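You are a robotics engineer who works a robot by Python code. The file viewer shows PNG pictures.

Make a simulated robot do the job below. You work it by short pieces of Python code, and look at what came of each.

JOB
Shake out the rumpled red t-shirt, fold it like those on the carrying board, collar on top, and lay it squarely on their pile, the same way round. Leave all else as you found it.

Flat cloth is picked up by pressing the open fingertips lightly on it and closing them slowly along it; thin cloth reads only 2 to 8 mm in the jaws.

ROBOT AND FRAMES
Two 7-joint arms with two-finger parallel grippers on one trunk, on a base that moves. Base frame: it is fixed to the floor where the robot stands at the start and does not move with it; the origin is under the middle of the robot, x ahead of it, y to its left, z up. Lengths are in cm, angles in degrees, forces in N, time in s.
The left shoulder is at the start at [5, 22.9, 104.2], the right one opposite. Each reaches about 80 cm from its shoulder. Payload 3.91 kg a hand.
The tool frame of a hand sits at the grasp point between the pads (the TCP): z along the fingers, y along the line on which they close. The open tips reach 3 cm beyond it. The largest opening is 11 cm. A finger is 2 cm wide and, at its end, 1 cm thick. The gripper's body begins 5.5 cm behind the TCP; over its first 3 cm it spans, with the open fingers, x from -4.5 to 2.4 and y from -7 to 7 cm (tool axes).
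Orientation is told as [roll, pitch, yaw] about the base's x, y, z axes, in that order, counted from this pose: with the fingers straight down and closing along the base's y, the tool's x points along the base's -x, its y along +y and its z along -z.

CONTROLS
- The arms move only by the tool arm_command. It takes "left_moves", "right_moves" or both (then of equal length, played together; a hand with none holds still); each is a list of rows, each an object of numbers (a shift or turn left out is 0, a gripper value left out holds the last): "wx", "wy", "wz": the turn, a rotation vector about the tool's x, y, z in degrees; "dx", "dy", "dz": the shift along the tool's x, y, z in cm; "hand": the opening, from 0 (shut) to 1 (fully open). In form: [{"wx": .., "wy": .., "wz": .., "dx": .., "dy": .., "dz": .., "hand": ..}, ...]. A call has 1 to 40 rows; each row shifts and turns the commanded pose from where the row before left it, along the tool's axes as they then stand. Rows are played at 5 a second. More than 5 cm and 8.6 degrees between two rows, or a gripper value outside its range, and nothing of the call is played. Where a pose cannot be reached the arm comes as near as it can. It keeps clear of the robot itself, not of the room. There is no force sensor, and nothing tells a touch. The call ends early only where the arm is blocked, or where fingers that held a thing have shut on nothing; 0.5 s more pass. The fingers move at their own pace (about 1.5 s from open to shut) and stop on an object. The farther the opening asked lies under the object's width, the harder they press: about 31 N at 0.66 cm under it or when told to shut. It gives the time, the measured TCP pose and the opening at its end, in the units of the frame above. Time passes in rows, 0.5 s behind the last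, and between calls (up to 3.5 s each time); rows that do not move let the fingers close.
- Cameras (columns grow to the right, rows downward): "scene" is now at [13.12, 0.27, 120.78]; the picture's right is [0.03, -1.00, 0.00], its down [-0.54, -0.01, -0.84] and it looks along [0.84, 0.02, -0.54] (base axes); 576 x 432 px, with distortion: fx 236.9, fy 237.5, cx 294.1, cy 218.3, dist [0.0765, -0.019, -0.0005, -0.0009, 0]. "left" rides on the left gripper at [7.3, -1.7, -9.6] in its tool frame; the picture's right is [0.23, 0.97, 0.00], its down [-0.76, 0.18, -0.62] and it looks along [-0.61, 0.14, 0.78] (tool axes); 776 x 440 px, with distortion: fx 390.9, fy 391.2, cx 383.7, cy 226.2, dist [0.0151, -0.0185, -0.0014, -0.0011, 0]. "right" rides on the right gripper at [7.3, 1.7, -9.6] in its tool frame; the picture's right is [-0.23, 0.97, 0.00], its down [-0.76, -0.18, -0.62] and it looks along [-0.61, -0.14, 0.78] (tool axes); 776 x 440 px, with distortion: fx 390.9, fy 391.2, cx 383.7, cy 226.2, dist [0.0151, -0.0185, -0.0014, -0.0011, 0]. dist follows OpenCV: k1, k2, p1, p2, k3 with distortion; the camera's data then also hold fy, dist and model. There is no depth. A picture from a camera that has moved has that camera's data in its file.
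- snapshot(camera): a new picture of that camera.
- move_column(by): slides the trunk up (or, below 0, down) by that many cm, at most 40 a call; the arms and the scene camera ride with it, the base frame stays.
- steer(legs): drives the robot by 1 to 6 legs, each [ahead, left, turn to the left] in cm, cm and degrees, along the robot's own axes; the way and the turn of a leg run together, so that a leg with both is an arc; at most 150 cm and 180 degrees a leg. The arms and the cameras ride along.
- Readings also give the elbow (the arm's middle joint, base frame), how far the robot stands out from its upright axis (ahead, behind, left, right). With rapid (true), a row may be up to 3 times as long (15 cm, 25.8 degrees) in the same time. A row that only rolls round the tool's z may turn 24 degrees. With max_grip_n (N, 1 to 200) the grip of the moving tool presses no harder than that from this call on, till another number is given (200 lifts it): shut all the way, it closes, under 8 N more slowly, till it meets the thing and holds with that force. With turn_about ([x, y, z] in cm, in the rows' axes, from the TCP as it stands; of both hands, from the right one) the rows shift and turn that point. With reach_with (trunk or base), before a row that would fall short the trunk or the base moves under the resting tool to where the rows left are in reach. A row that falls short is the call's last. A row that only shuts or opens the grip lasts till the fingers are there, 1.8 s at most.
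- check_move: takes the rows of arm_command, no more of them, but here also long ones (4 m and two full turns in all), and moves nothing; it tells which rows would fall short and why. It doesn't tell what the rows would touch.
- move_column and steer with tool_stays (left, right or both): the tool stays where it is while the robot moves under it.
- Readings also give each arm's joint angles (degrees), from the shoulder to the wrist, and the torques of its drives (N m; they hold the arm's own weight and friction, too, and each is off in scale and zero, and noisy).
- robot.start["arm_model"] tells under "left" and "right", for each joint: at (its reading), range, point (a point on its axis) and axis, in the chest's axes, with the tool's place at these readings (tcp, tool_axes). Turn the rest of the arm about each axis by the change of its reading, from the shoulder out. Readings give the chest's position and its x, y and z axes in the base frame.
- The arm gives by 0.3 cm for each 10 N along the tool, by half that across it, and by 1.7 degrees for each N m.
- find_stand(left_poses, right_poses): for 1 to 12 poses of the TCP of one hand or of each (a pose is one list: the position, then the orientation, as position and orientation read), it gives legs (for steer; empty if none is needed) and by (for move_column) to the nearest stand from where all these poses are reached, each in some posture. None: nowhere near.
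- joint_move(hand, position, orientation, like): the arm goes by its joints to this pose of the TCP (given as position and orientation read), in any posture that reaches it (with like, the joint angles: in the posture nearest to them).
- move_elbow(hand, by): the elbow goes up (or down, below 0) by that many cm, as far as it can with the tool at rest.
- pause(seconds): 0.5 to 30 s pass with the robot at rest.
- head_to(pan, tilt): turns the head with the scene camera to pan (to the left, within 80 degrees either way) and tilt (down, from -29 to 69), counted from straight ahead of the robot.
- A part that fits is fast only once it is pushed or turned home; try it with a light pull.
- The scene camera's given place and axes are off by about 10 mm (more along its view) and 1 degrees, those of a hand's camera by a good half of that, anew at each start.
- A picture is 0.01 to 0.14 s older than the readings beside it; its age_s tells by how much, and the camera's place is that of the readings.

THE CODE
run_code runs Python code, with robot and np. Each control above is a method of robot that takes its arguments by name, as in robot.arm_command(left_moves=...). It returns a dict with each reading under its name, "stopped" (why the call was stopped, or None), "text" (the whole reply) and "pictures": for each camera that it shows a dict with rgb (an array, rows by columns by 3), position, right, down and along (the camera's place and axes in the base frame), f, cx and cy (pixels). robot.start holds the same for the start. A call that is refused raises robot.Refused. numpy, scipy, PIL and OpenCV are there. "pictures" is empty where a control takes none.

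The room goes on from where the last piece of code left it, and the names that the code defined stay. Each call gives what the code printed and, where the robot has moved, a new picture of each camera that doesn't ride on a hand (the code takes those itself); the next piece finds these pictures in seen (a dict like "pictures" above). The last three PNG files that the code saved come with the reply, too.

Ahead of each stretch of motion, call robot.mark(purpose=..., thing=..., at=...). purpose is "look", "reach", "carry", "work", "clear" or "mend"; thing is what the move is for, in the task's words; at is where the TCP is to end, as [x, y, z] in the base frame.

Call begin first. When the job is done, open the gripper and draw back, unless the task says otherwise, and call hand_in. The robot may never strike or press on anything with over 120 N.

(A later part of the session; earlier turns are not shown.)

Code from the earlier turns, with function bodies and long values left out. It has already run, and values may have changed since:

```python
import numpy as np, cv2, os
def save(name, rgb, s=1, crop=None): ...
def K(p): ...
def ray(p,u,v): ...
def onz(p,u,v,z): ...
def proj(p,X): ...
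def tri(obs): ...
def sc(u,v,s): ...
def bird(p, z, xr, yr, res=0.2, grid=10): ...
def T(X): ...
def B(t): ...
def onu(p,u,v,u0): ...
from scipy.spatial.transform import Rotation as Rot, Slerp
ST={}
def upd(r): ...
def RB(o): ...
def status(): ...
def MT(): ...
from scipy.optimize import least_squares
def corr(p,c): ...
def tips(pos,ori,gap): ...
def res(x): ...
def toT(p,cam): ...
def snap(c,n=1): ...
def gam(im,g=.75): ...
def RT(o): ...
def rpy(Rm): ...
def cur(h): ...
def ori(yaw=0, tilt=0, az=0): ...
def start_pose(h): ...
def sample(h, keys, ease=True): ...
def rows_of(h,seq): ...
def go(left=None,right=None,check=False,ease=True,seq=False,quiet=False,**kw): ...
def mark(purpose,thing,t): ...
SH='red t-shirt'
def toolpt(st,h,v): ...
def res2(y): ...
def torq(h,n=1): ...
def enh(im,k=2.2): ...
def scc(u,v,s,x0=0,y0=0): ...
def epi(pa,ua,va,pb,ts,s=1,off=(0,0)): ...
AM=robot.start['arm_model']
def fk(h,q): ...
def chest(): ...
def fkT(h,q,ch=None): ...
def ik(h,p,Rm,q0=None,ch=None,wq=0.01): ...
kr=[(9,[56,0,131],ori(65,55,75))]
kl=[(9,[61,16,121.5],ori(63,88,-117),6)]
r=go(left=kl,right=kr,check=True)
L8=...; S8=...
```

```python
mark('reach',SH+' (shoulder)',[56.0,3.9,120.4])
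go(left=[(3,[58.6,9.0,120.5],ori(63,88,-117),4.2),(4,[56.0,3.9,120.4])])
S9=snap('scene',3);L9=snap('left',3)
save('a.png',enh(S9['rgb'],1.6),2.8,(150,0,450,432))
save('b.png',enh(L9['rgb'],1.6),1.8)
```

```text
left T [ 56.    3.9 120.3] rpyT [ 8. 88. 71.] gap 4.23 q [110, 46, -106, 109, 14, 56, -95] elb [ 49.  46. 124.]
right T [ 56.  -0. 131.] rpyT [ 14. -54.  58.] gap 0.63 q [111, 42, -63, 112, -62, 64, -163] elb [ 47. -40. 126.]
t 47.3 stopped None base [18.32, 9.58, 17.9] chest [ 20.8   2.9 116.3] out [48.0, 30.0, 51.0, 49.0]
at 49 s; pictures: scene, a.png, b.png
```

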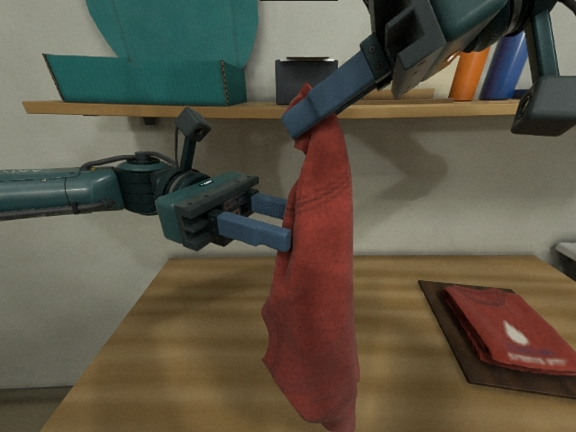

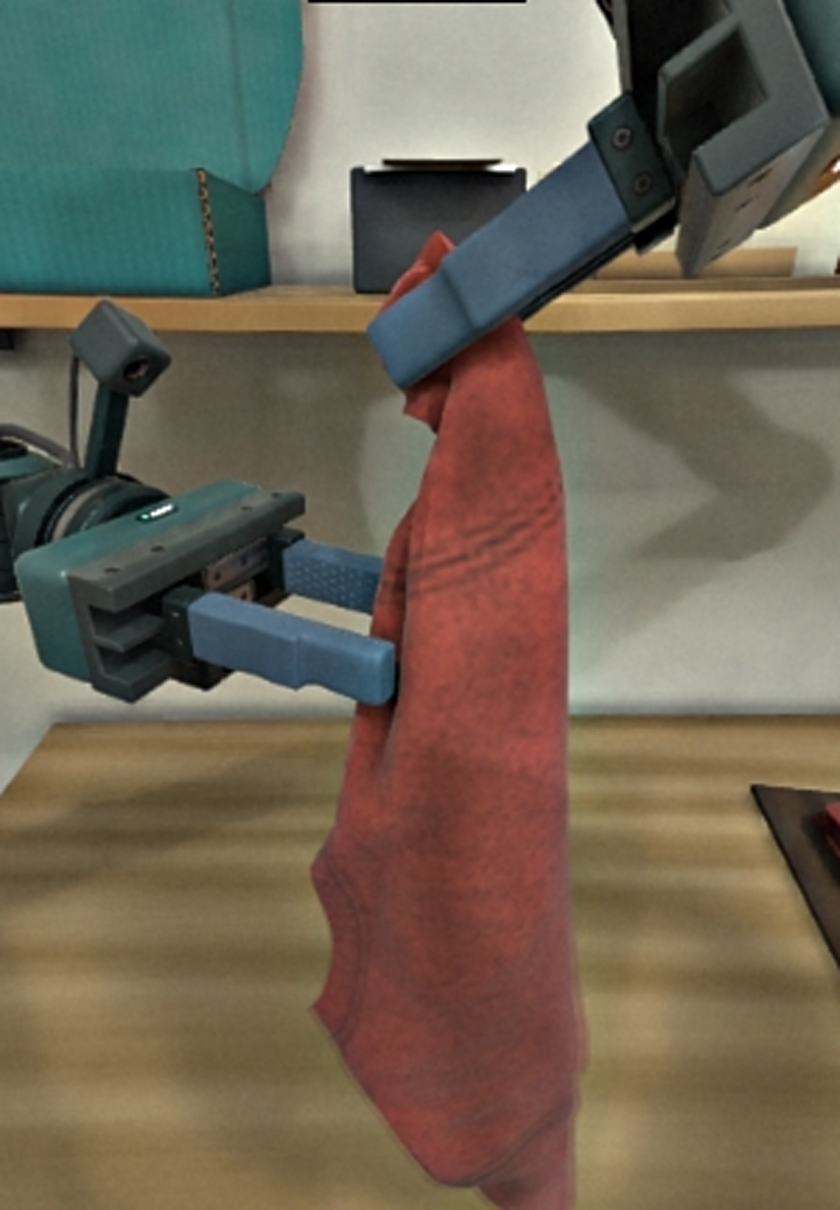

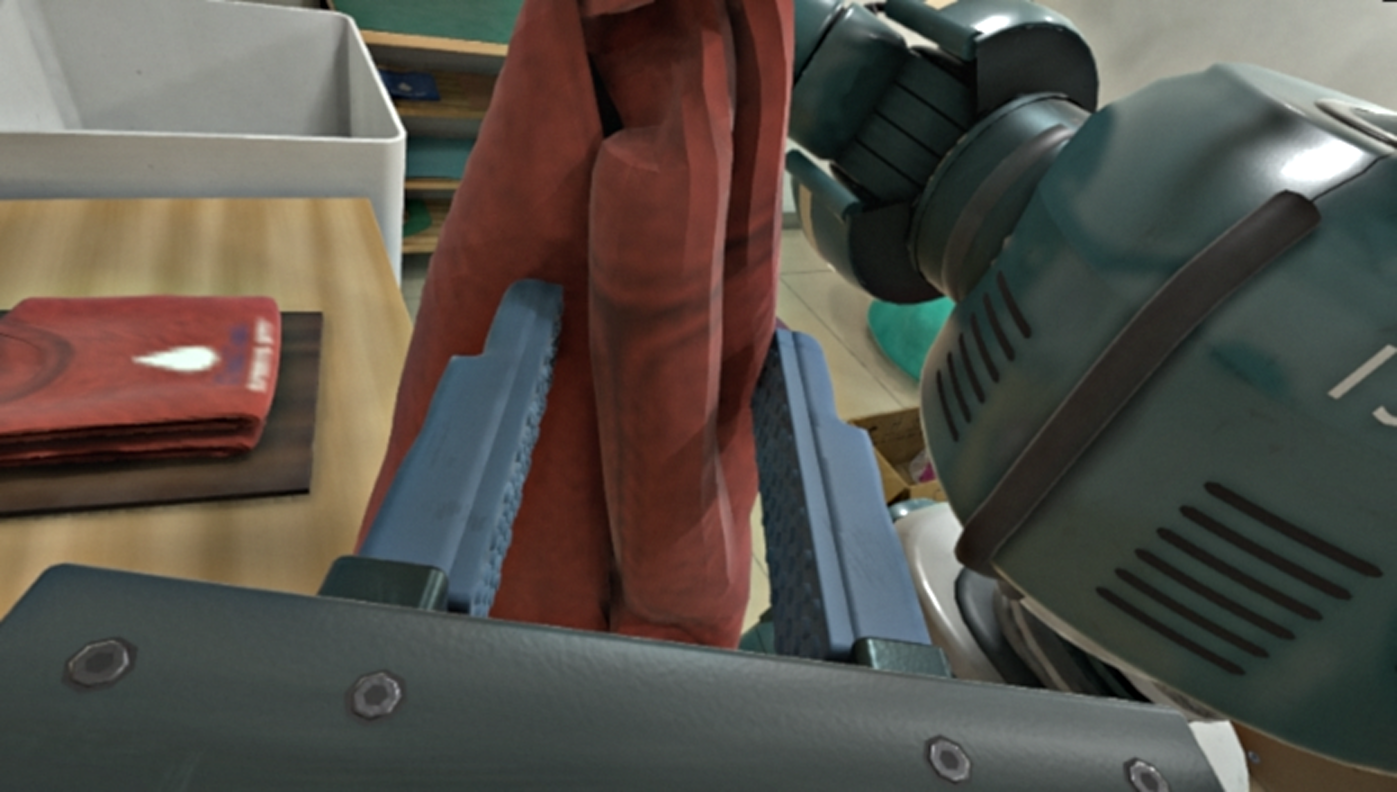

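```python
status()
if ST['left_finger_gap']>3:
    mark('reach',SH+' (shoulder)',[55.8,3.6,120.3])
    go(left=[(2,[55.85,3.6,120.3],None,2.5),(1,None,None,0)],ease=False)
S9=snap('scene',3);L9=snap('left',3)
save('a.png',enh(S9['rgb'],1.6),2.8,(150,0,450,432))
save('b.png',enh(L9['rgb'],1.6),1.8)
```

```text
left T [ 56.    3.9 120.3] rpyT [ 8. 88. 71.] gap 4.23 q [110, 46, -106, 109, 14, 56, -95] elb [ 49.  46. 124.]
right T [ 56.  -0. 131.] rpyT [ 14. -54.  58.] gap 0.63 q [111, 42, -63, 112, -62, 64, -163] elb [ 47. -40. 126.]
t 47.3 stopped None base [18.32, 9.58, 17.9] chest [ 20.8   2.9 116.3] out [48.0, 30.0, 51.0, 49.0]
left T [ 55.9   3.6 120.3] rpyT [ 8. 88. 71.] gap 0.3 q [110, 46, -106, 109, 14, 55, -95] elb [ 49.  46. 124.]
right T [ 56.  -0. 131.] rpyT [ 14. -54.  58.] gap 0.63 q [111, 42, -63, 112, -62, 64, -163] elb [ 47. -40. 126.]
t 54.7 stopped None base [18.32, 9.58, 17.9] chest [ 20.8   2.9 116.3] out [48.0, 30.0, 51.0, 49.0]
at 55 s; pictures: scene, a.png, b.png
```

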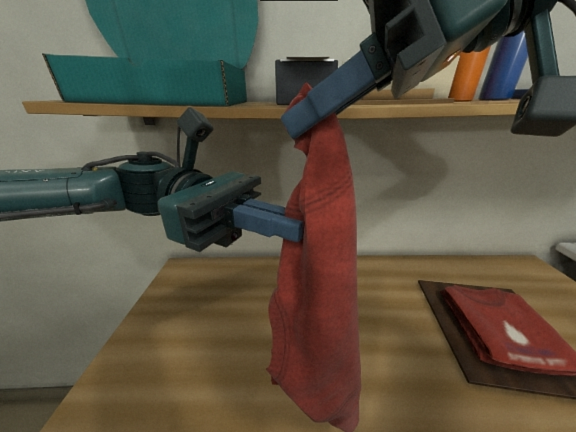

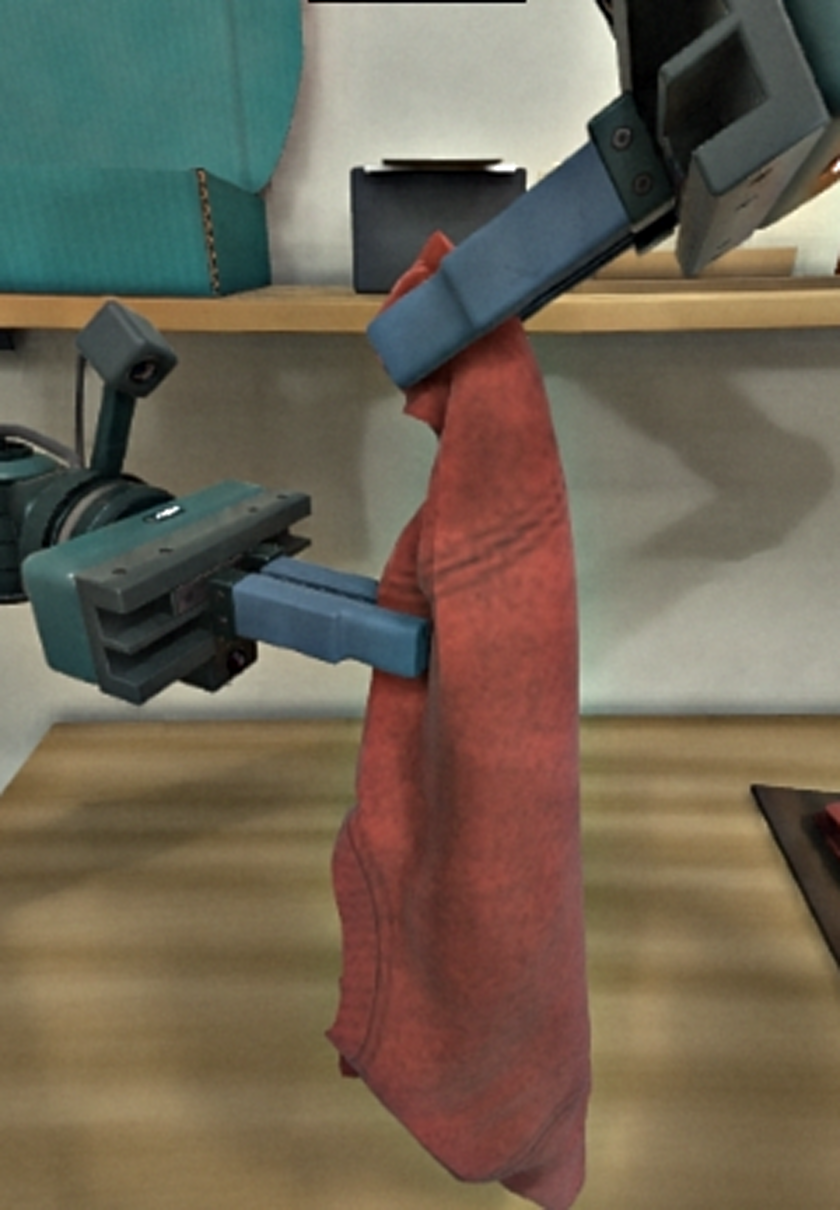

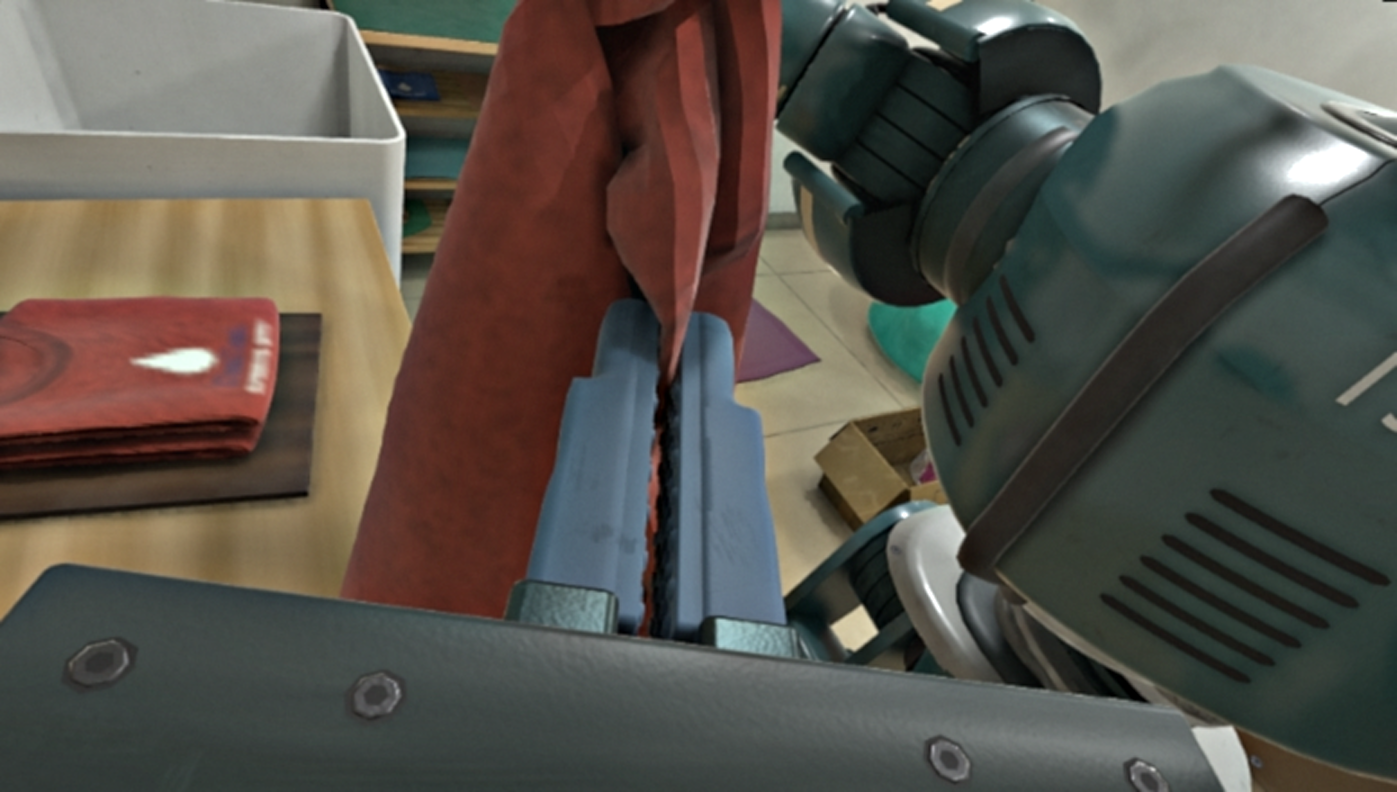

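```python
status()
def trace(h,keys,step=3,seq=False,ch=None,q=None):
    sq=keys if seq else sample(h,keys);q=np.array(ST[h+'_joint angles'],float) if q is None else q;out=[]
    for i,(p,Rm,g) in enumerate(sq):
        q,e=ik(h,p,Rm,q,ch);pts=fkT(h,q,ch)[2];out.append((q,pts,p,Rm))
        if step and (i%step==step-1 or i==len(sq)-1): print(h,i,q.round().astype(int).tolist(),'e%.1f'%e,'elb',pts[3].round(),'wr',pts[5].round())
    return out
def body(q,pts,p,Rm):
    # spheres (centre, radius) along forearm and hand
    s=[(pts[3]+(pts[5]-pts[3])*t,5.) for t in np.linspace(0,1,7)]
    s+=[(p+Rm@np.array(v),r) for v,r in [((0,0,-14),4.5),((-1,4,-8),3.8),((-1,-4,-8),3.8),((8,0,-11),3),((0,0,-2),2),((0,0,2),1.5)]]
    return s
def clear(a,b):
    n=max(len(a),len(b));a=a+[a[-1]]*(n-len(a));b=b+[b[-1]]*(n-len(b))
    return [round(float(min(np.linalg.norm(c1-c2)-r1-r2 for c1,r1 in body(*x) for c2,r2 in body(*y)))) for x,y in zip(a,b)]
def shelfclear(a):
    return [round(float(min(np.hypot(max(79-c[0],0),max(127.5-c[2],0))-r for c,r in body(*x)))) for x in a]
kr=[(3,[55.6,-1.5,132],None,4),(5,[56,-14,131],ori(40,62,78),6),(9,[59,-22,122],ori(-25,75,82)),(9,[61,-21,113],ori(-90,85,88))]
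kl=[(4,None,None),(6,[58,5,126],ori(95,62,-100)),(8,[61,6,131],ori(175,42,-65)),(8,[63,5,133],ori(235,45,-35)),(4,[63,5,133],ori(262,46,-28))]
a=trace('left',kl,5);b=trace('right',kr,5);print(clear(a,b));print(shelfclear(a))
go(left=kl,right=kr,check=True)
```

```text
left T [ 55.9   3.6 120.3] rpyT [ 8. 88. 71.] gap 0.3 q [110, 46, -106, 109, 14, 55, -95] elb [ 49.  46. 124.]
right T [ 56.  -0. 131.] rpyT [ 14. -54.  58.] gap 0.63 q [111, 42, -63, 112, -62, 64, -163] elb [ 47. -40. 126.]
t 54.7 stopped None base [18.32, 9.58, 17.9] chest [ 20.8   2.9 116.3] out [48.0, 30.0, 51.0, 49.0]
left 4 [114, 47, -108, 111, 12, 52, -89] e0.0 elb [ 48.  46. 125.] wr [ 64.  21. 123.]
left 9 [144, 43, -123, 107, 3, 51, -53] e0.0 elb [ 42.  45. 135.] wr [ 61.  22. 135.]
left 14 [168, 31, -142, 107, 8, 44, -9] e0.0 elb [ 34.  40. 143.] wr [ 57.  20. 141.]
left 19 [169, 27, -135, 102, -17, 47, 53] e0.0 elb [ 34.  38. 144.] wr [ 55.  17. 145.]
left 24 [169, 24, -129, 102, -37, 47, 105] e0.0 elb [ 34.  37. 144.] wr [ 52.  13. 146.]
left 29 [169, 23, -126, 103, -48, 50, 148] e0.0 elb [ 33.  36. 145.] wr [ 51.  11. 146.]
right 4 [109, 52, -59, 113, -53, 67, -161] e0.0 elb [ 44. -44. 124.] wr [ 52. -21. 142.]
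right 9 [100, 71, -58, 110, -36, 71, -155] e0.0 elb [ 36. -49. 119.] wr [ 54. -34. 138.]
right 14 [91, 80, -65, 109, -25, 68, -140] e0.0 elb [ 31. -51. 117.] wr [ 56. -39. 130.]
right 19 [85, 81, -73, 108, -17, 65, -119] e0.0 elb [ 31. -51. 116.] wr [ 58. -40. 122.]
right 24 [79, 79, -80, 105, -9, 64, -96] e0.0 elb [ 32. -50. 115.] wr [ 60. -40. 115.]
right 25 [79, 79, -81, 105, -8, 64, -90] e0.0 elb [ 32. -50. 115.] wr [ 60. -40. 115.]
[7, 7, 8, 8, 9, 10, 12, 13, 14, 16, 17, 18, 19, 20, 21, 22, 23, 24, 24, 25, 25, 26, 26, 27, 27, 27, 27, 27, 27, 27]
[11, 11, 11, 11, 11, 11, 12, 12, 12, 12, 13, 13, 13, 12, 12, 11, 11, 11, 11, 11, 11, 12, 12, 13, 13, 13, 13, 13, 13, 13]
30 {'left_moves': (np.float64(1.4), np.float64(9.3)), 'right_moves': (np.float64(3.2), np.float64(7.9))} every row is in reach
at 55 s; pictures: scene
```

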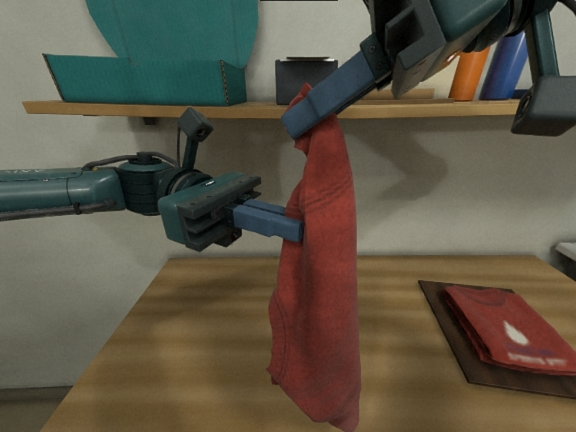

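```python
kl=[(4,None,None),(6,[58,5,126],ori(95,62,-100)),(10,[61,6,131],ori(175,45,-65)),(8,[63,5,133],ori(232,50,-40)),(4,[63,5,133],ori(255,52,-35))]
kr=[(3,[55.6,-1.5,132],None,4),(6,[56,-14,131],ori(40,62,78),6),(11,[59,-22,122],ori(-25,75,82)),(12,[61,-21,113],ori(-90,85,88))]
mark('reach',SH+' (other shoulder)',[61,-21,113])
go(left=kl,right=kr)
S9=snap('scene',4);R9=snap('right',4);L9=snap('left',2)
save('a.png',enh(S9['rgb'],1.6),2.8,(150,0,450,432))
save('b.png',enh(R9['rgb'],1.6),1.8)
save('c.png',gam(L9['rgb']),1.2)
```

```text
left T [ 63.    4.9 133. ] rpyT [  50.  -15. -113.] gap 0.3 q [160, 32, -116, 107, -62, 49, 150] elb [ 37.  40. 142.]
right T [ 61.  -21.1 113. ] rpyT [ 18.  84. -74.] gap 6.0 q [78, 79, -79, 105, -8, 64, -89] elb [ 32. -50. 115.]
t 61.6 stopped None base [18.32, 9.58, 17.9] chest [ 20.8   2.8 116.2] out [47.0, 30.0, 45.0, 59.0]
at 62 s; pictures: scene, a.png, b.png, c.png
```

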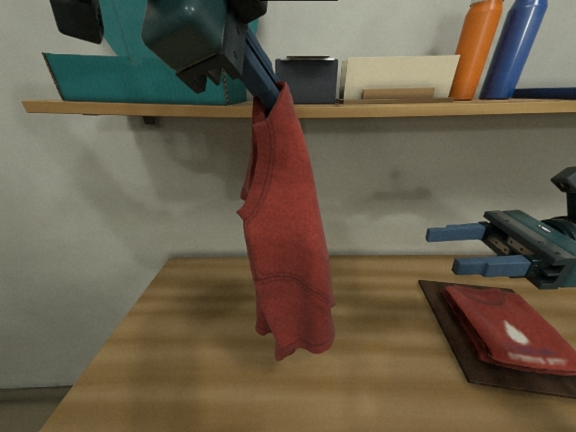

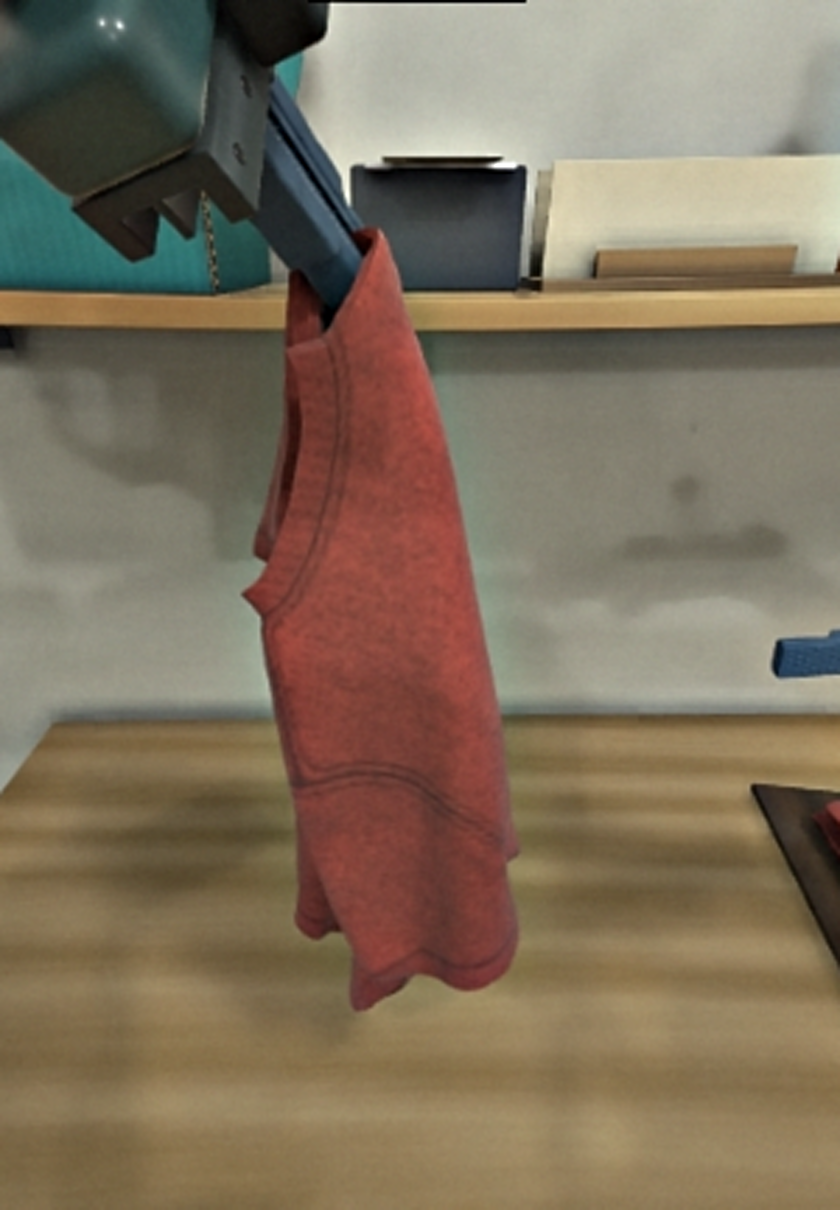

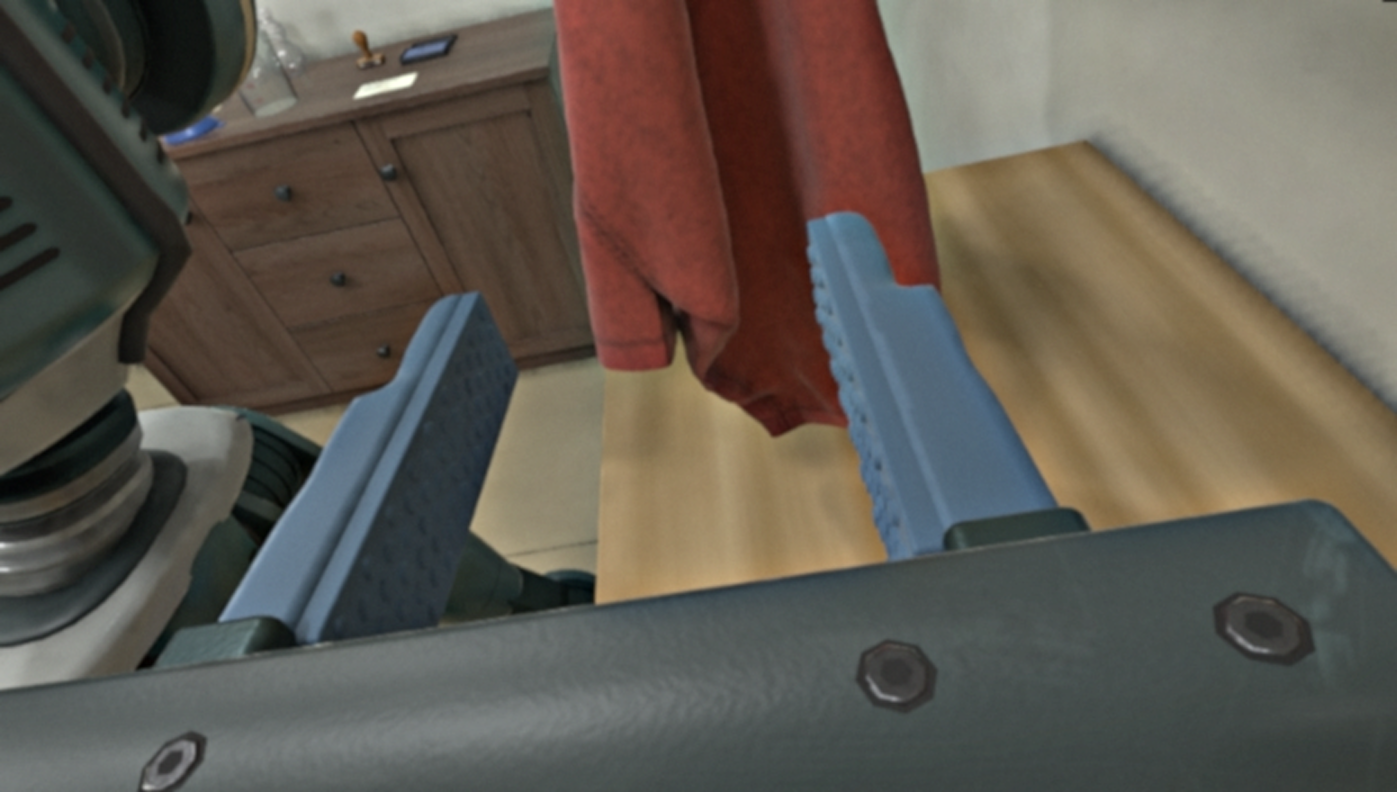

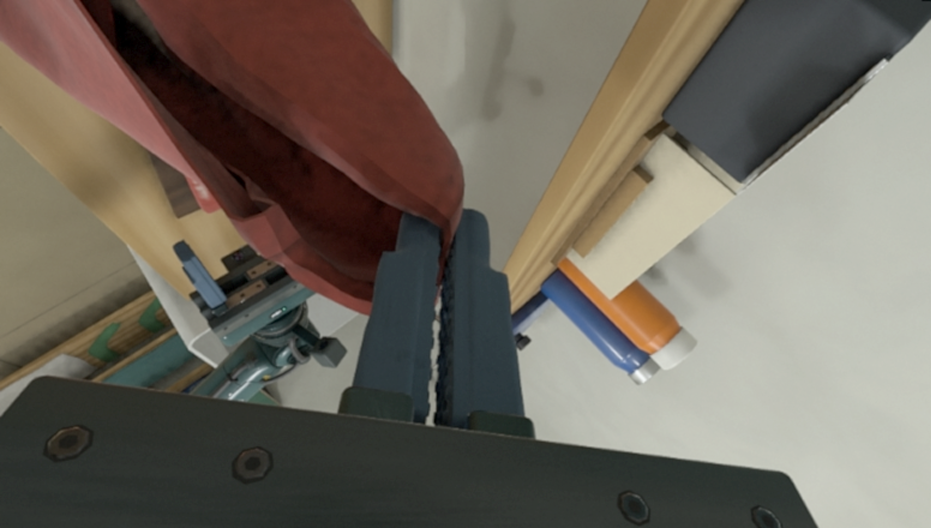

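```python
print('sleeve low right',tri([(R9,*scc(640,368,1.8)),(S9,*scc(490,985,2.8,150))]))
print('hem low',tri([(R9,*scc(776,436,1.8)),(S9,*scc(315,937,2.8,150))]))
print('seam near');epi(R9,*scc(578,205,1.8),S9,np.arange(34,44,2),2.8,(150,0))
for p,o in [([62,6,128],(305,15,0)),([62,6,128],(310,10,-60)),([62,8,128],(315,0,0)),([62,12,128],(320,20,45)),([62,12,128],(320,30,-110)),([62,18,128],(320,30,40))]:
    q,e=ik('left',np.array(p,float),ori(*o));print(p,o,q.round(),round(e,2),fkT('left',q)[2][3].round())
```

```text
sleeve low right (array([57.13, -2.41, 98.  ]), [0.52, 0.52])
hem low (array([65.86,  6.78, 85.36]), [2.9, 2.9])
seam near
   [ 56.5   0.9 105.8] [425. 881.]
   [ 56.1   2.7 105. ] [388. 901.]
   [ 55.8   4.4 104.1] [351. 920.]
   [ 55.4   6.2 103.3] [314. 940.]
   [ 55.1   8.  102.4] [277. 961.]
[62, 6, 128] (305, 15, 0) [ 166.    5. -136.   86.  -24.   77.  171.] 0.04 [ 35.  27. 146.]
[62, 6, 128] (310, 10, -60) [ 162.    8. -138.   82.  -15.   80.  171.] 0.04 [ 37.  28. 145.]
[62, 8, 128] (315, 0, 0) [ 162.    2. -144.   77.  -12.   90.  171.] 0.05 [ 37.  25. 145.]
[62, 12, 128] (320, 20, 45) [ 169.    1. -146.   85.  -25.   85.  171.] 2.01 [ 34.  25. 146.]
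[62, 12, 128] (320, 30, -110) [ 157.   23. -142.   83.   -2.   84.  171.] 0.05 [ 39.  36. 142.]
[62, 18, 128] (320, 30, 40) [ 169.    9. -146.   90.  -37.   84.  171.] 3.69 [ 34.  29. 146.]
at 62 s; pictures: none, as the robot has not moved
```

```python
kl=[(11,[63,11,130],ori(300,12,-20))]
kr=[(11,[54,-15,110],ori(-112,85,68))]
a=trace('left',kl,5);b=trace('right',kr,5);print(clear(a,b));print(shelfclear(a))
r=go(left=kl,right=kr,check=True)
if 'every row is in reach' in r['text']:
    mark('reach',SH+' (other shoulder)',[54,-15,110])
    go(left=kl,right=kr)
    S9=snap('scene',4);R9=snap('right',4)
    save('a.png',enh(S9['rgb'],1.6),2.8,(100,0,400,432))
    save('b.png',enh(R9['rgb'],1.6),1.8)
```

```text
left 4 [161, 26, -119, 97, -49, 67, 159] e0.0 elb [ 37.  37. 143.] wr [ 53.  12. 147.]
left 9 [158, 21, -123, 87, -38, 84, 167] e0.0 elb [ 39.  35. 143.] wr [ 58.  12. 148.]
left 10 [157, 20, -124, 84, -36, 87, 169] e0.0 elb [ 39.  34. 143.] wr [ 59.  12. 149.]
right 4 [75, 87, -80, 121, -6, 47, -92] e0.0 elb [ 28. -51. 116.] wr [ 54. -37. 113.]
right 9 [73, 94, -84, 136, -2, 28, -98] e0.0 elb [ 24. -51. 116.] wr [ 48. -33. 112.]
right 10 [73, 95, -85, 138, -1, 25, -100] e0.0 elb [ 24. -51. 117.] wr [ 47. -33. 112.]
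[27, 27, 27, 27, 28, 28, 28, 28, 28, 28, 28]
[13, 13, 13, 13, 13, 12, 12, 11, 11, 10, 10]
11 {'left_moves': (np.float64(0.8), np.float64(5.4)), 'right_moves': (np.float64(1.2), np.float64(1.8))} every row is in reach
left T [ 63.  11. 130.] rpyT [  8.  -9. -60.] gap 0.3 q [154, 21, -120, 84, -40, 88, 172] elb [ 40.  35. 142.]
right T [ 54. -15. 110.] rpyT [   1.   85. -111.] gap 6.0 q [71, 95, -83, 138, 0, 26, -101] elb [ 24. -51. 117.]
t 65.2 stopped None base [18.32, 9.58, 17.9] chest [ 20.8   2.8 116.2] out [46.0, 30.0, 40.0, 60.0]
at 68 s; pictures: scene, a.png, b.png
```

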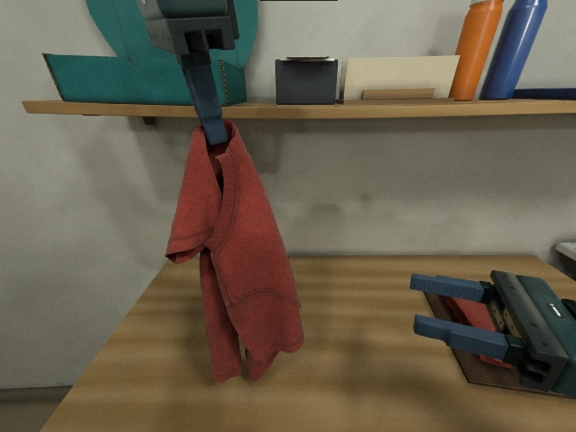

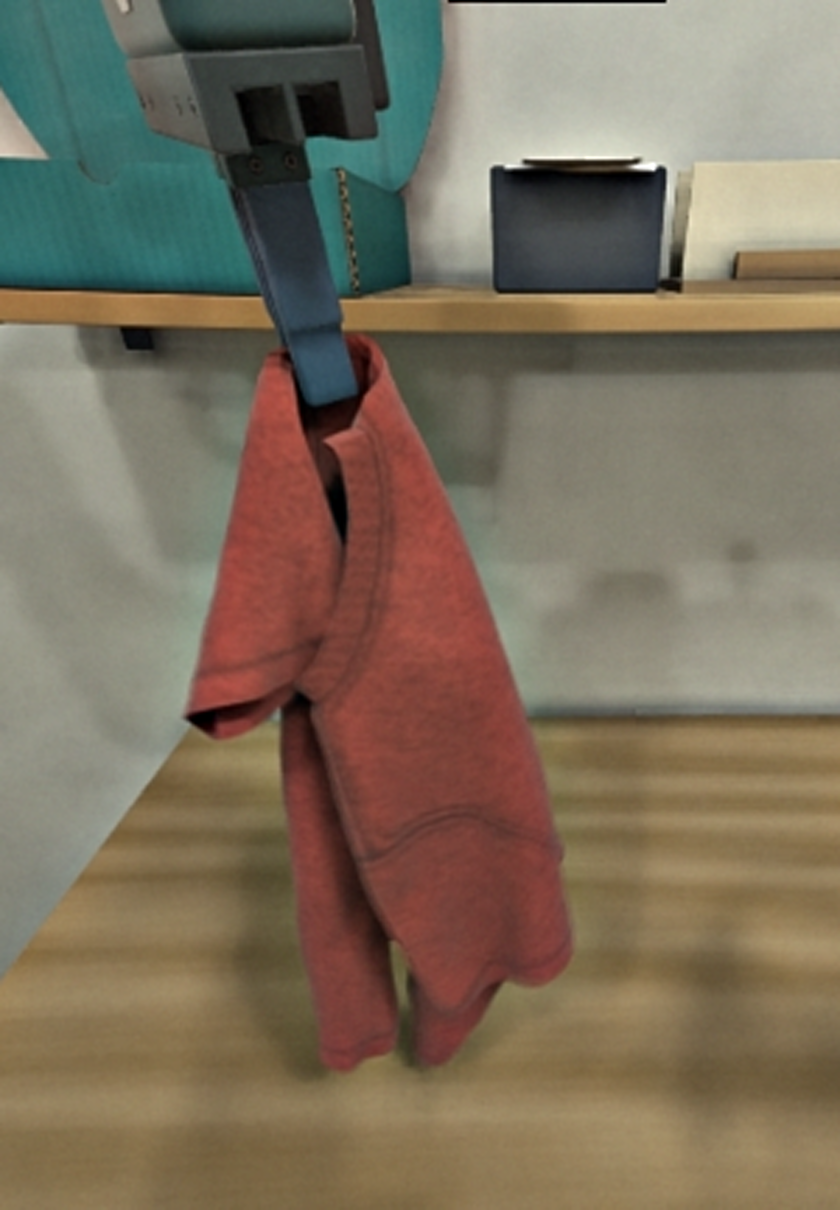

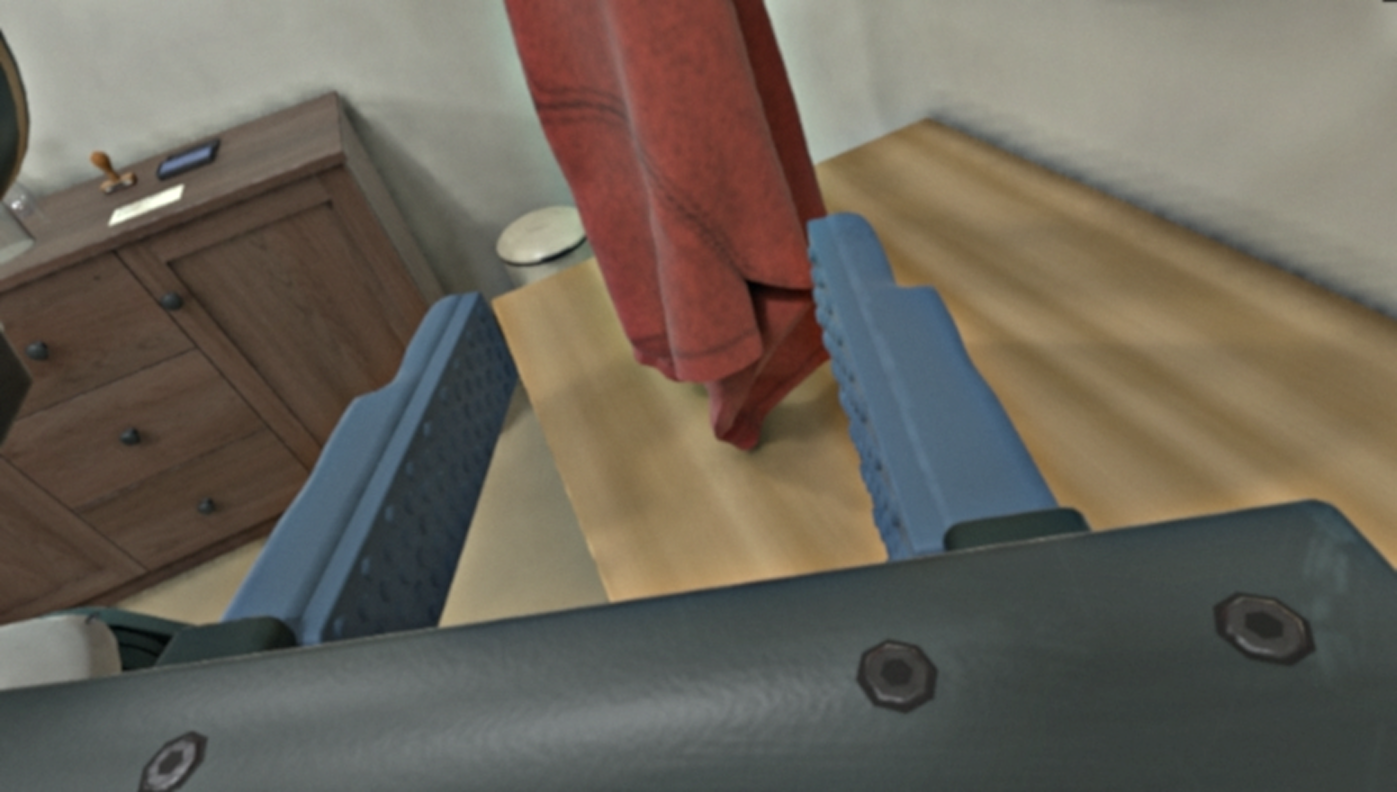

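```python
status()
for n,a,b in [('seam at edge',(538,106),(360,860)),('seam top of arch',(622,112),(462,812)),('armpit',(750,283),(562,858)),('sleeve end top',(640,362),(452,1012)),('sleeve end low',(720,375),(545,985))]:
    print(n,tri([(R9,*scc(*a,1.8)),(S9,*scc(*b,2.8,100))]))
print('edge');epi(S9,*scc(335,790,2.8,100),R9,np.arange(28,40,2),1.8)
print('edge seam');epi(S9,*scc(358,862,2.8,100),R9,np.arange(30,42,2),1.8)
print('collar');epi(S9,*scc(300,690,2.8,100),R9,np.arange(26,38,2),1.8)
L9=snap('left',3);save('c.png',enh(L9['rgb'],1.6),1.8)
```

```text
left T [ 63.  11. 130.] rpyT [  8.  -9. -60.] gap 0.3 q [154, 21, -120, 84, -40, 88, 172] elb [ 40.  35. 142.]
right T [ 54. -15. 110.] rpyT [   1.   85. -111.] gap 6.0 q [71, 95, -83, 138, 0, 26, -101] elb [ 24. -51. 117.]
t 65.2 stopped None base [18.32, 9.58, 17.9] chest [ 20.8   2.8 116.2] out [46.0, 30.0, 40.0, 60.0]
seam at edge (array([ 57.32,  10.75, 106.69]), [0.01, 0.01])
seam top of arch (array([ 60.01,   6.13, 106.8 ]), [0.12, 0.12])
armpit (array([ 62.26,   0.67, 100.41]), [0.43, 0.43])
sleeve end top (array([57.51,  7.02, 93.99]), [0.35, 0.35])
sleeve end low (array([59.61,  1.94, 94.51]), [0.54, 0.54])
edge
   [ 54.1  10.1 114.1] [388. -57.]
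   [ 55.5  10.6 112.8] [438. -32.]
   [ 56.9  11.2 111.5] [483.  -9.]
   [ 58.3  11.7 110.2] [524.  12.]
   [ 59.7  12.3 108.9] [561.  30.]
   [ 61.1  12.8 107.6] [595.  47.]
edge seam
   [ 53.7   9.5 110.6] [424.  47.]
   [ 55.   10.  109.2] [469.  71.]
   [ 56.3  10.5 107.7] [509.  92.]
   [ 57.6  10.9 106.3] [545. 111.]
   [ 58.9  11.4 104.8] [578. 129.]
   [ 60.2  11.9 103.4] [608. 145.]
collar
   [ 54.5  10.8 118.4] [ 337. -206.]
   [ 56.1  11.5 117.3] [ 394. -181.]
   [ 57.6  12.1 116.3] [ 445. -157.]
   [ 59.2  12.8 115.2] [ 492. -136.]
   [ 60.8  13.4 114.1] [ 534. -117.]
   [ 62.3  14.1 113.1] [572. -99.]
at 68 s; pictures: c.png
```

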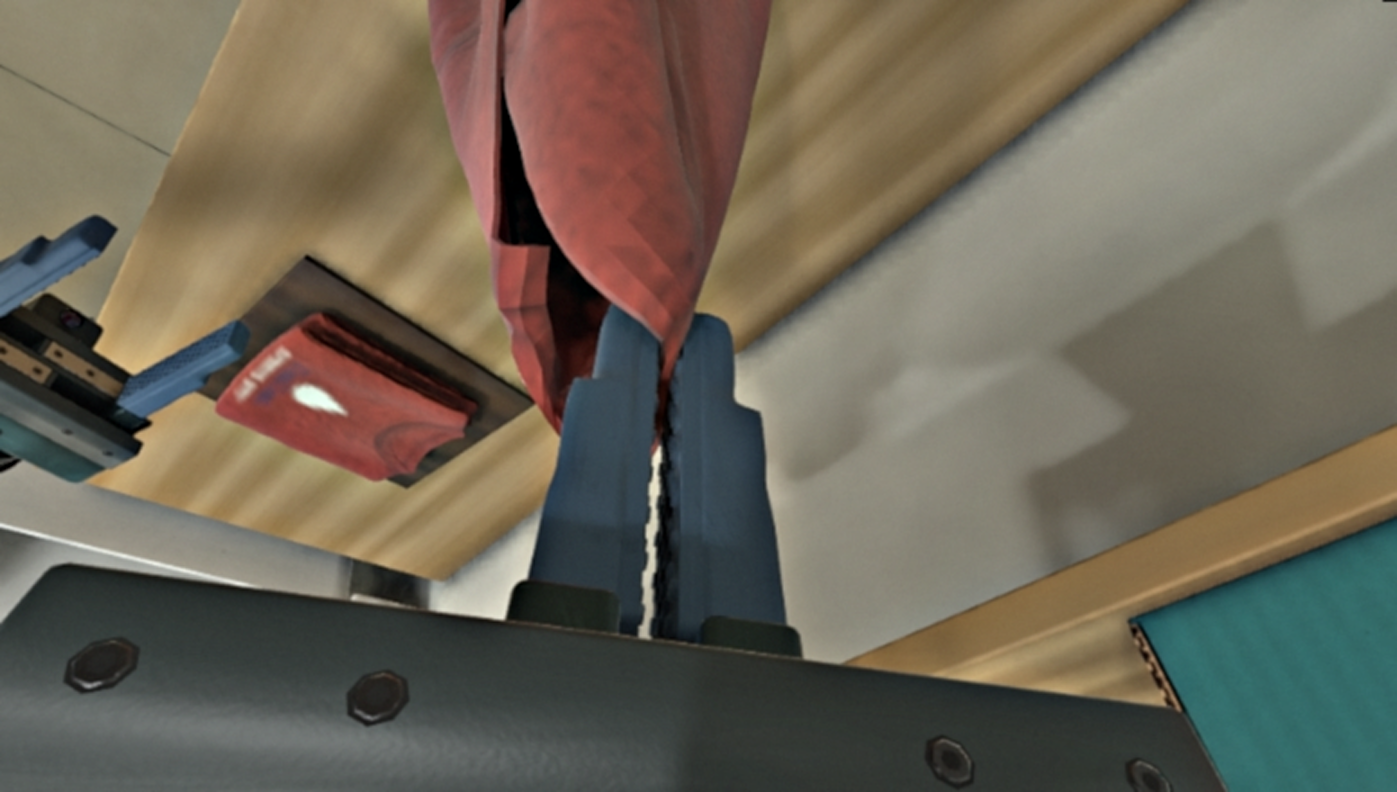

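```python
kl=[(12,[60,10,132],ori(205,12,-30)),(13,[58,8,132],ori(105,12,-10))]
kr=[(10,[57,-15,110],ori(-105,85,75)),(15,[65,-12,110],ori(-85,85,95))]
a=trace('left',kl,8);b=trace('right',kr,8);print(clear(a,b));print(shelfclear(a))
r=go(left=kl,right=kr,check=True)
if 'every row is in reach' in r['text']:
    mark('reach',SH+' (other shoulder)',[65,-12,110])
    go(left=kl,right=kr)
    S9=snap('scene',4);R9=snap('right',4)
    save('a.png',enh(S9['rgb'],1.6),2.8,(130,0,430,432))
    save('b.png',enh(R9['rgb'],1.6),1.8)
```

```text
left 7 [148, 25, -106, 85, -46, 95, 116] e0.0 elb [ 42.  37. 140.] wr [ 57.  12. 150.]
left 15 [141, 25, -93, 85, -51, 102, 61] e0.0 elb [ 45.  36. 139.] wr [ 56.  11. 151.]
left 23 [135, 22, -83, 86, -58, 108, 7] e0.0 elb [ 47.  35. 137.] wr [ 54.   9. 151.]
left 24 [135, 22, -82, 86, -58, 109, -1] e0.0 elb [ 47.  35. 137.] wr [ 54.   9. 151.]
right 7 [72, 88, -82, 131, -5, 32, -96] e0.0 elb [ 27. -51. 116.] wr [ 51. -33. 112.]
right 15 [75, 76, -82, 116, -9, 44, -91] e0.0 elb [ 34. -50. 114.] wr [ 58. -33. 112.]
right 23 [78, 61, -82, 99, -11, 58, -89] e0.0 elb [ 41. -47. 113.] wr [ 66. -31. 112.]
right 24 [78, 61, -82, 98, -11, 59, -89] e0.0 elb [ 41. -47. 113.] wr [ 67. -31. 112.]
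[28, 28, 28, 28, 28, 28, 28, 28, 28, 28, 28, 27, 27, 27, 27, 26, 26, 26, 25, 25, 25, 25, 25, 25, 25]
[10, 10, 10, 11, 11, 12, 12, 13, 12, 12, 11, 11, 11, 11, 11, 11, 11, 12, 12, 13, 14, 15, 16, 16, 15]
25 {'left_moves': (np.float64(0.4), np.float64(7.9)), 'right_moves': (np.float64(0.8), np.float64(1.3))} every row is in reach
left T [ 58.   8. 132.] rpyT [-11.   5. 105.] gap 0.3 q [140, 22, -88, 86, -54, 105, -3] elb [ 46.  35. 139.]
right T [ 65.  -12.  110.1] rpyT [ -0.  85. -85.] gap 6.0 q [79, 61, -83, 98, -10, 59, -90] elb [ 41. -47. 113.]
t 73.0 stopped None base [18.32, 9.58, 17.9] chest [ 20.8   2.8 116.2] out [51.0, 30.0, 39.0, 55.0]
at 76 s; pictures: scene, a.png, b.png
```

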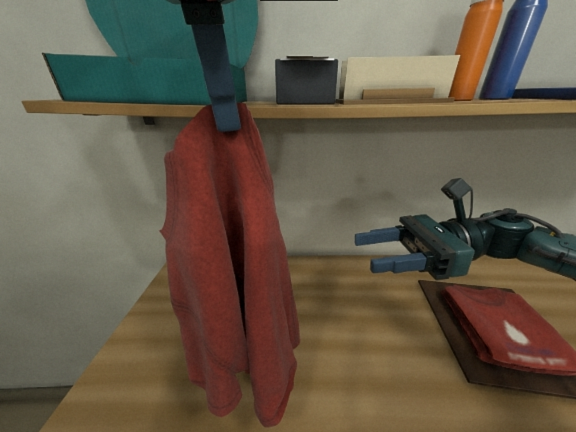

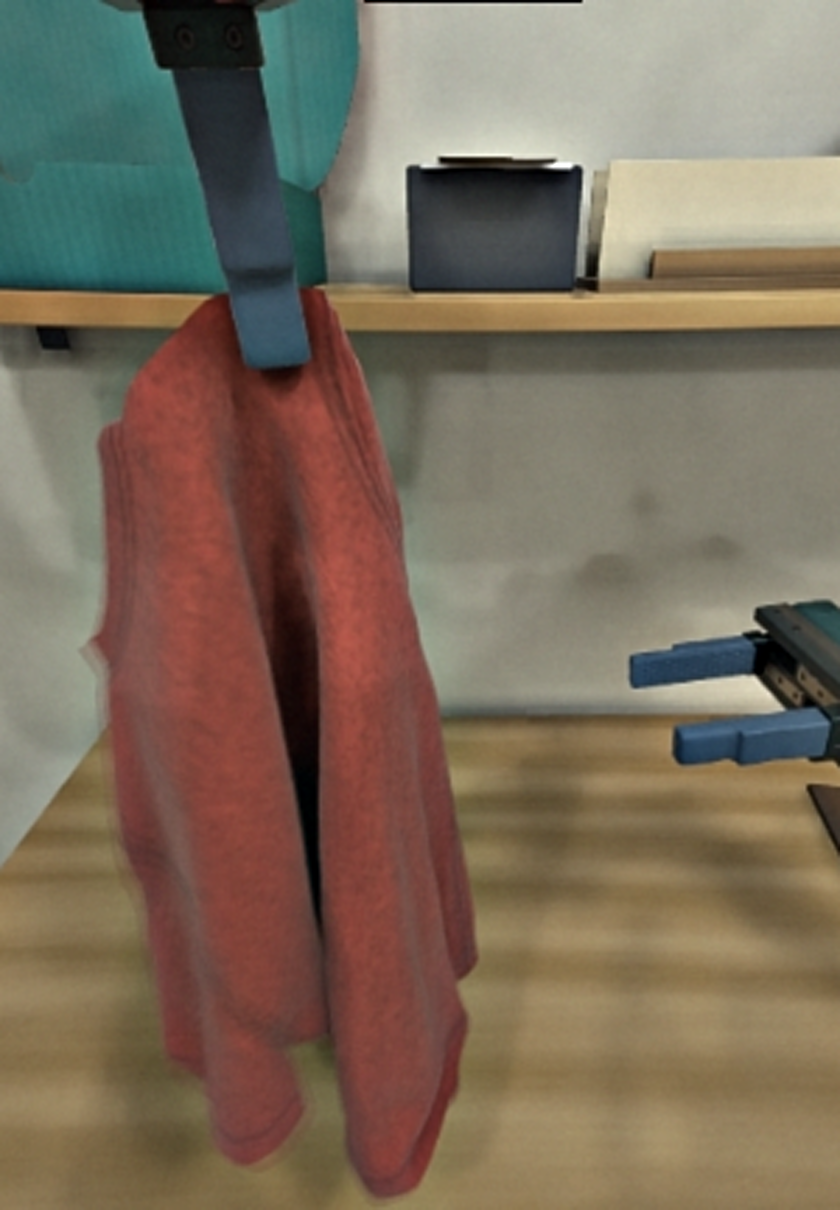

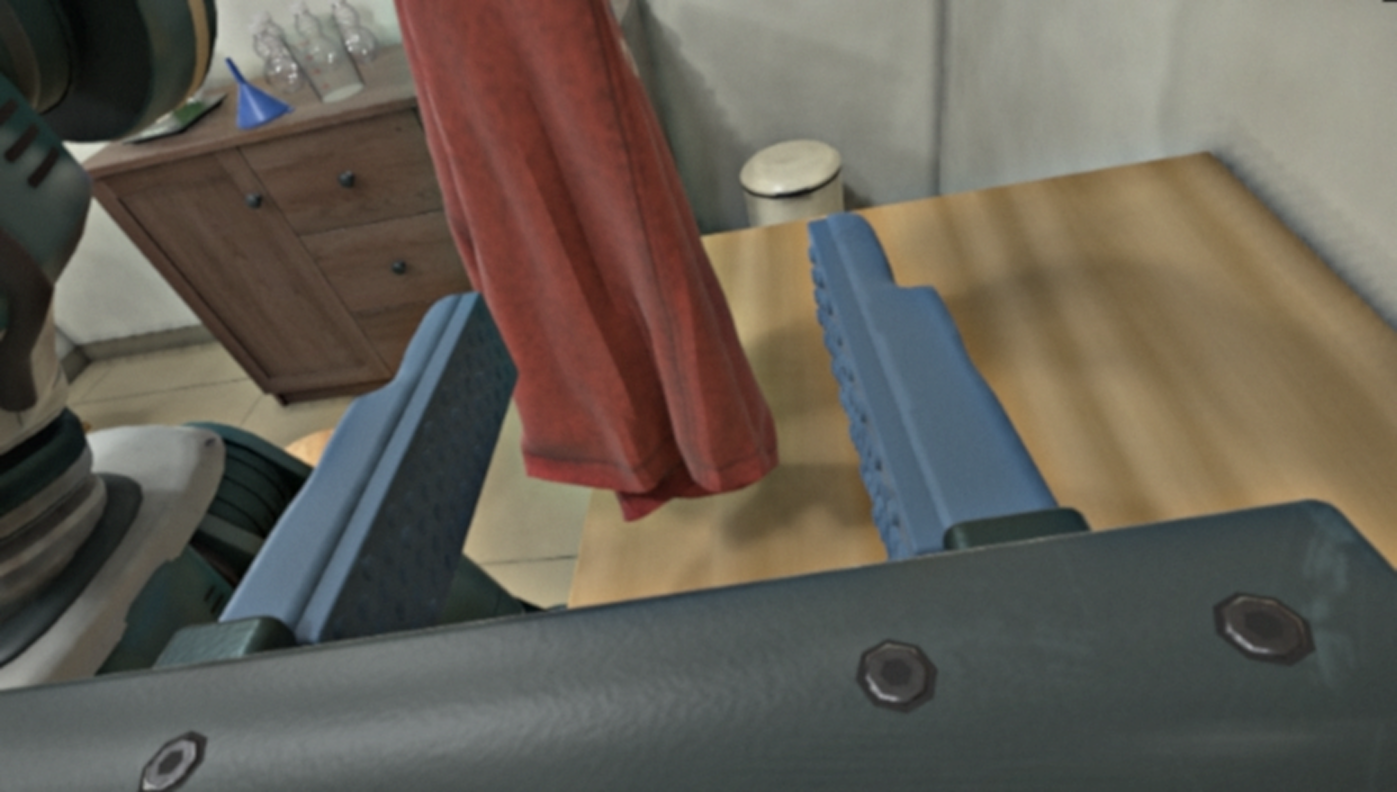

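```python
kl=[(10,[65,13,133],ori(108,65,18))]
kr=[(10,[59,-12,111],ori(-100,85,80))]
a=trace('left',kl,5);b=trace('right',kr,5);print(clear(a,b));print(shelfclear(a))
r=go(left=kl,right=kr,check=True)
if 'every row is in reach' in r['text']:
    mark('reach',SH+' (other shoulder)',[59,-12,111])
    go(left=kl,right=kr)
    S9=snap('scene',2);R9=snap('right',2)
    save('a.png',enh(S9['rgb'],1.6),2.8,(100,0,400,432))
    save('b.png',enh(R9['rgb'],1.6),1.8)
```

```text
left 4 [145, 25, -94, 98, -76, 100, -2] e0.0 elb [ 43.  36. 140.] wr [ 50.   8. 147.]
left 9 [149, 26, -102, 111, -101, 96, 5] e0.0 elb [ 42.  37. 140.] wr [ 49.   8. 141.]
right 4 [78, 69, -83, 111, -10, 47, -89] e0.0 elb [ 37. -49. 114.] wr [ 61. -31. 112.]
right 9 [77, 77, -83, 123, -10, 35, -88] e0.0 elb [ 33. -50. 114.] wr [ 56. -31. 113.]
[25, 25, 25, 26, 26, 26, 26, 25, 25, 24]
[16, 16, 16, 16, 15, 14, 13, 12, 11, 11]
10 {'left_moves': (np.float64(1.1), np.float64(5.5)), 'right_moves': (np.float64(0.8), np.float64(1.5))} every row is in reach
left T [ 65.  13. 133.] rpyT [-65.  -0. 108.] gap 0.3 q [148, 26, -102, 111, -101, 96, 5] elb [ 42.  37. 140.]
right T [ 59. -12. 111.] rpyT [  -1.   85. -101.] gap 6.0 q [76, 77, -82, 123, -10, 36, -88] elb [ 33. -50. 114.]
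t 78.7 stopped None base [18.32, 9.58, 17.9] chest [ 20.8   2.8 116.3] out [47.0, 30.0, 41.0, 59.0]
at 82 s; pictures: scene, a.png, b.png
```

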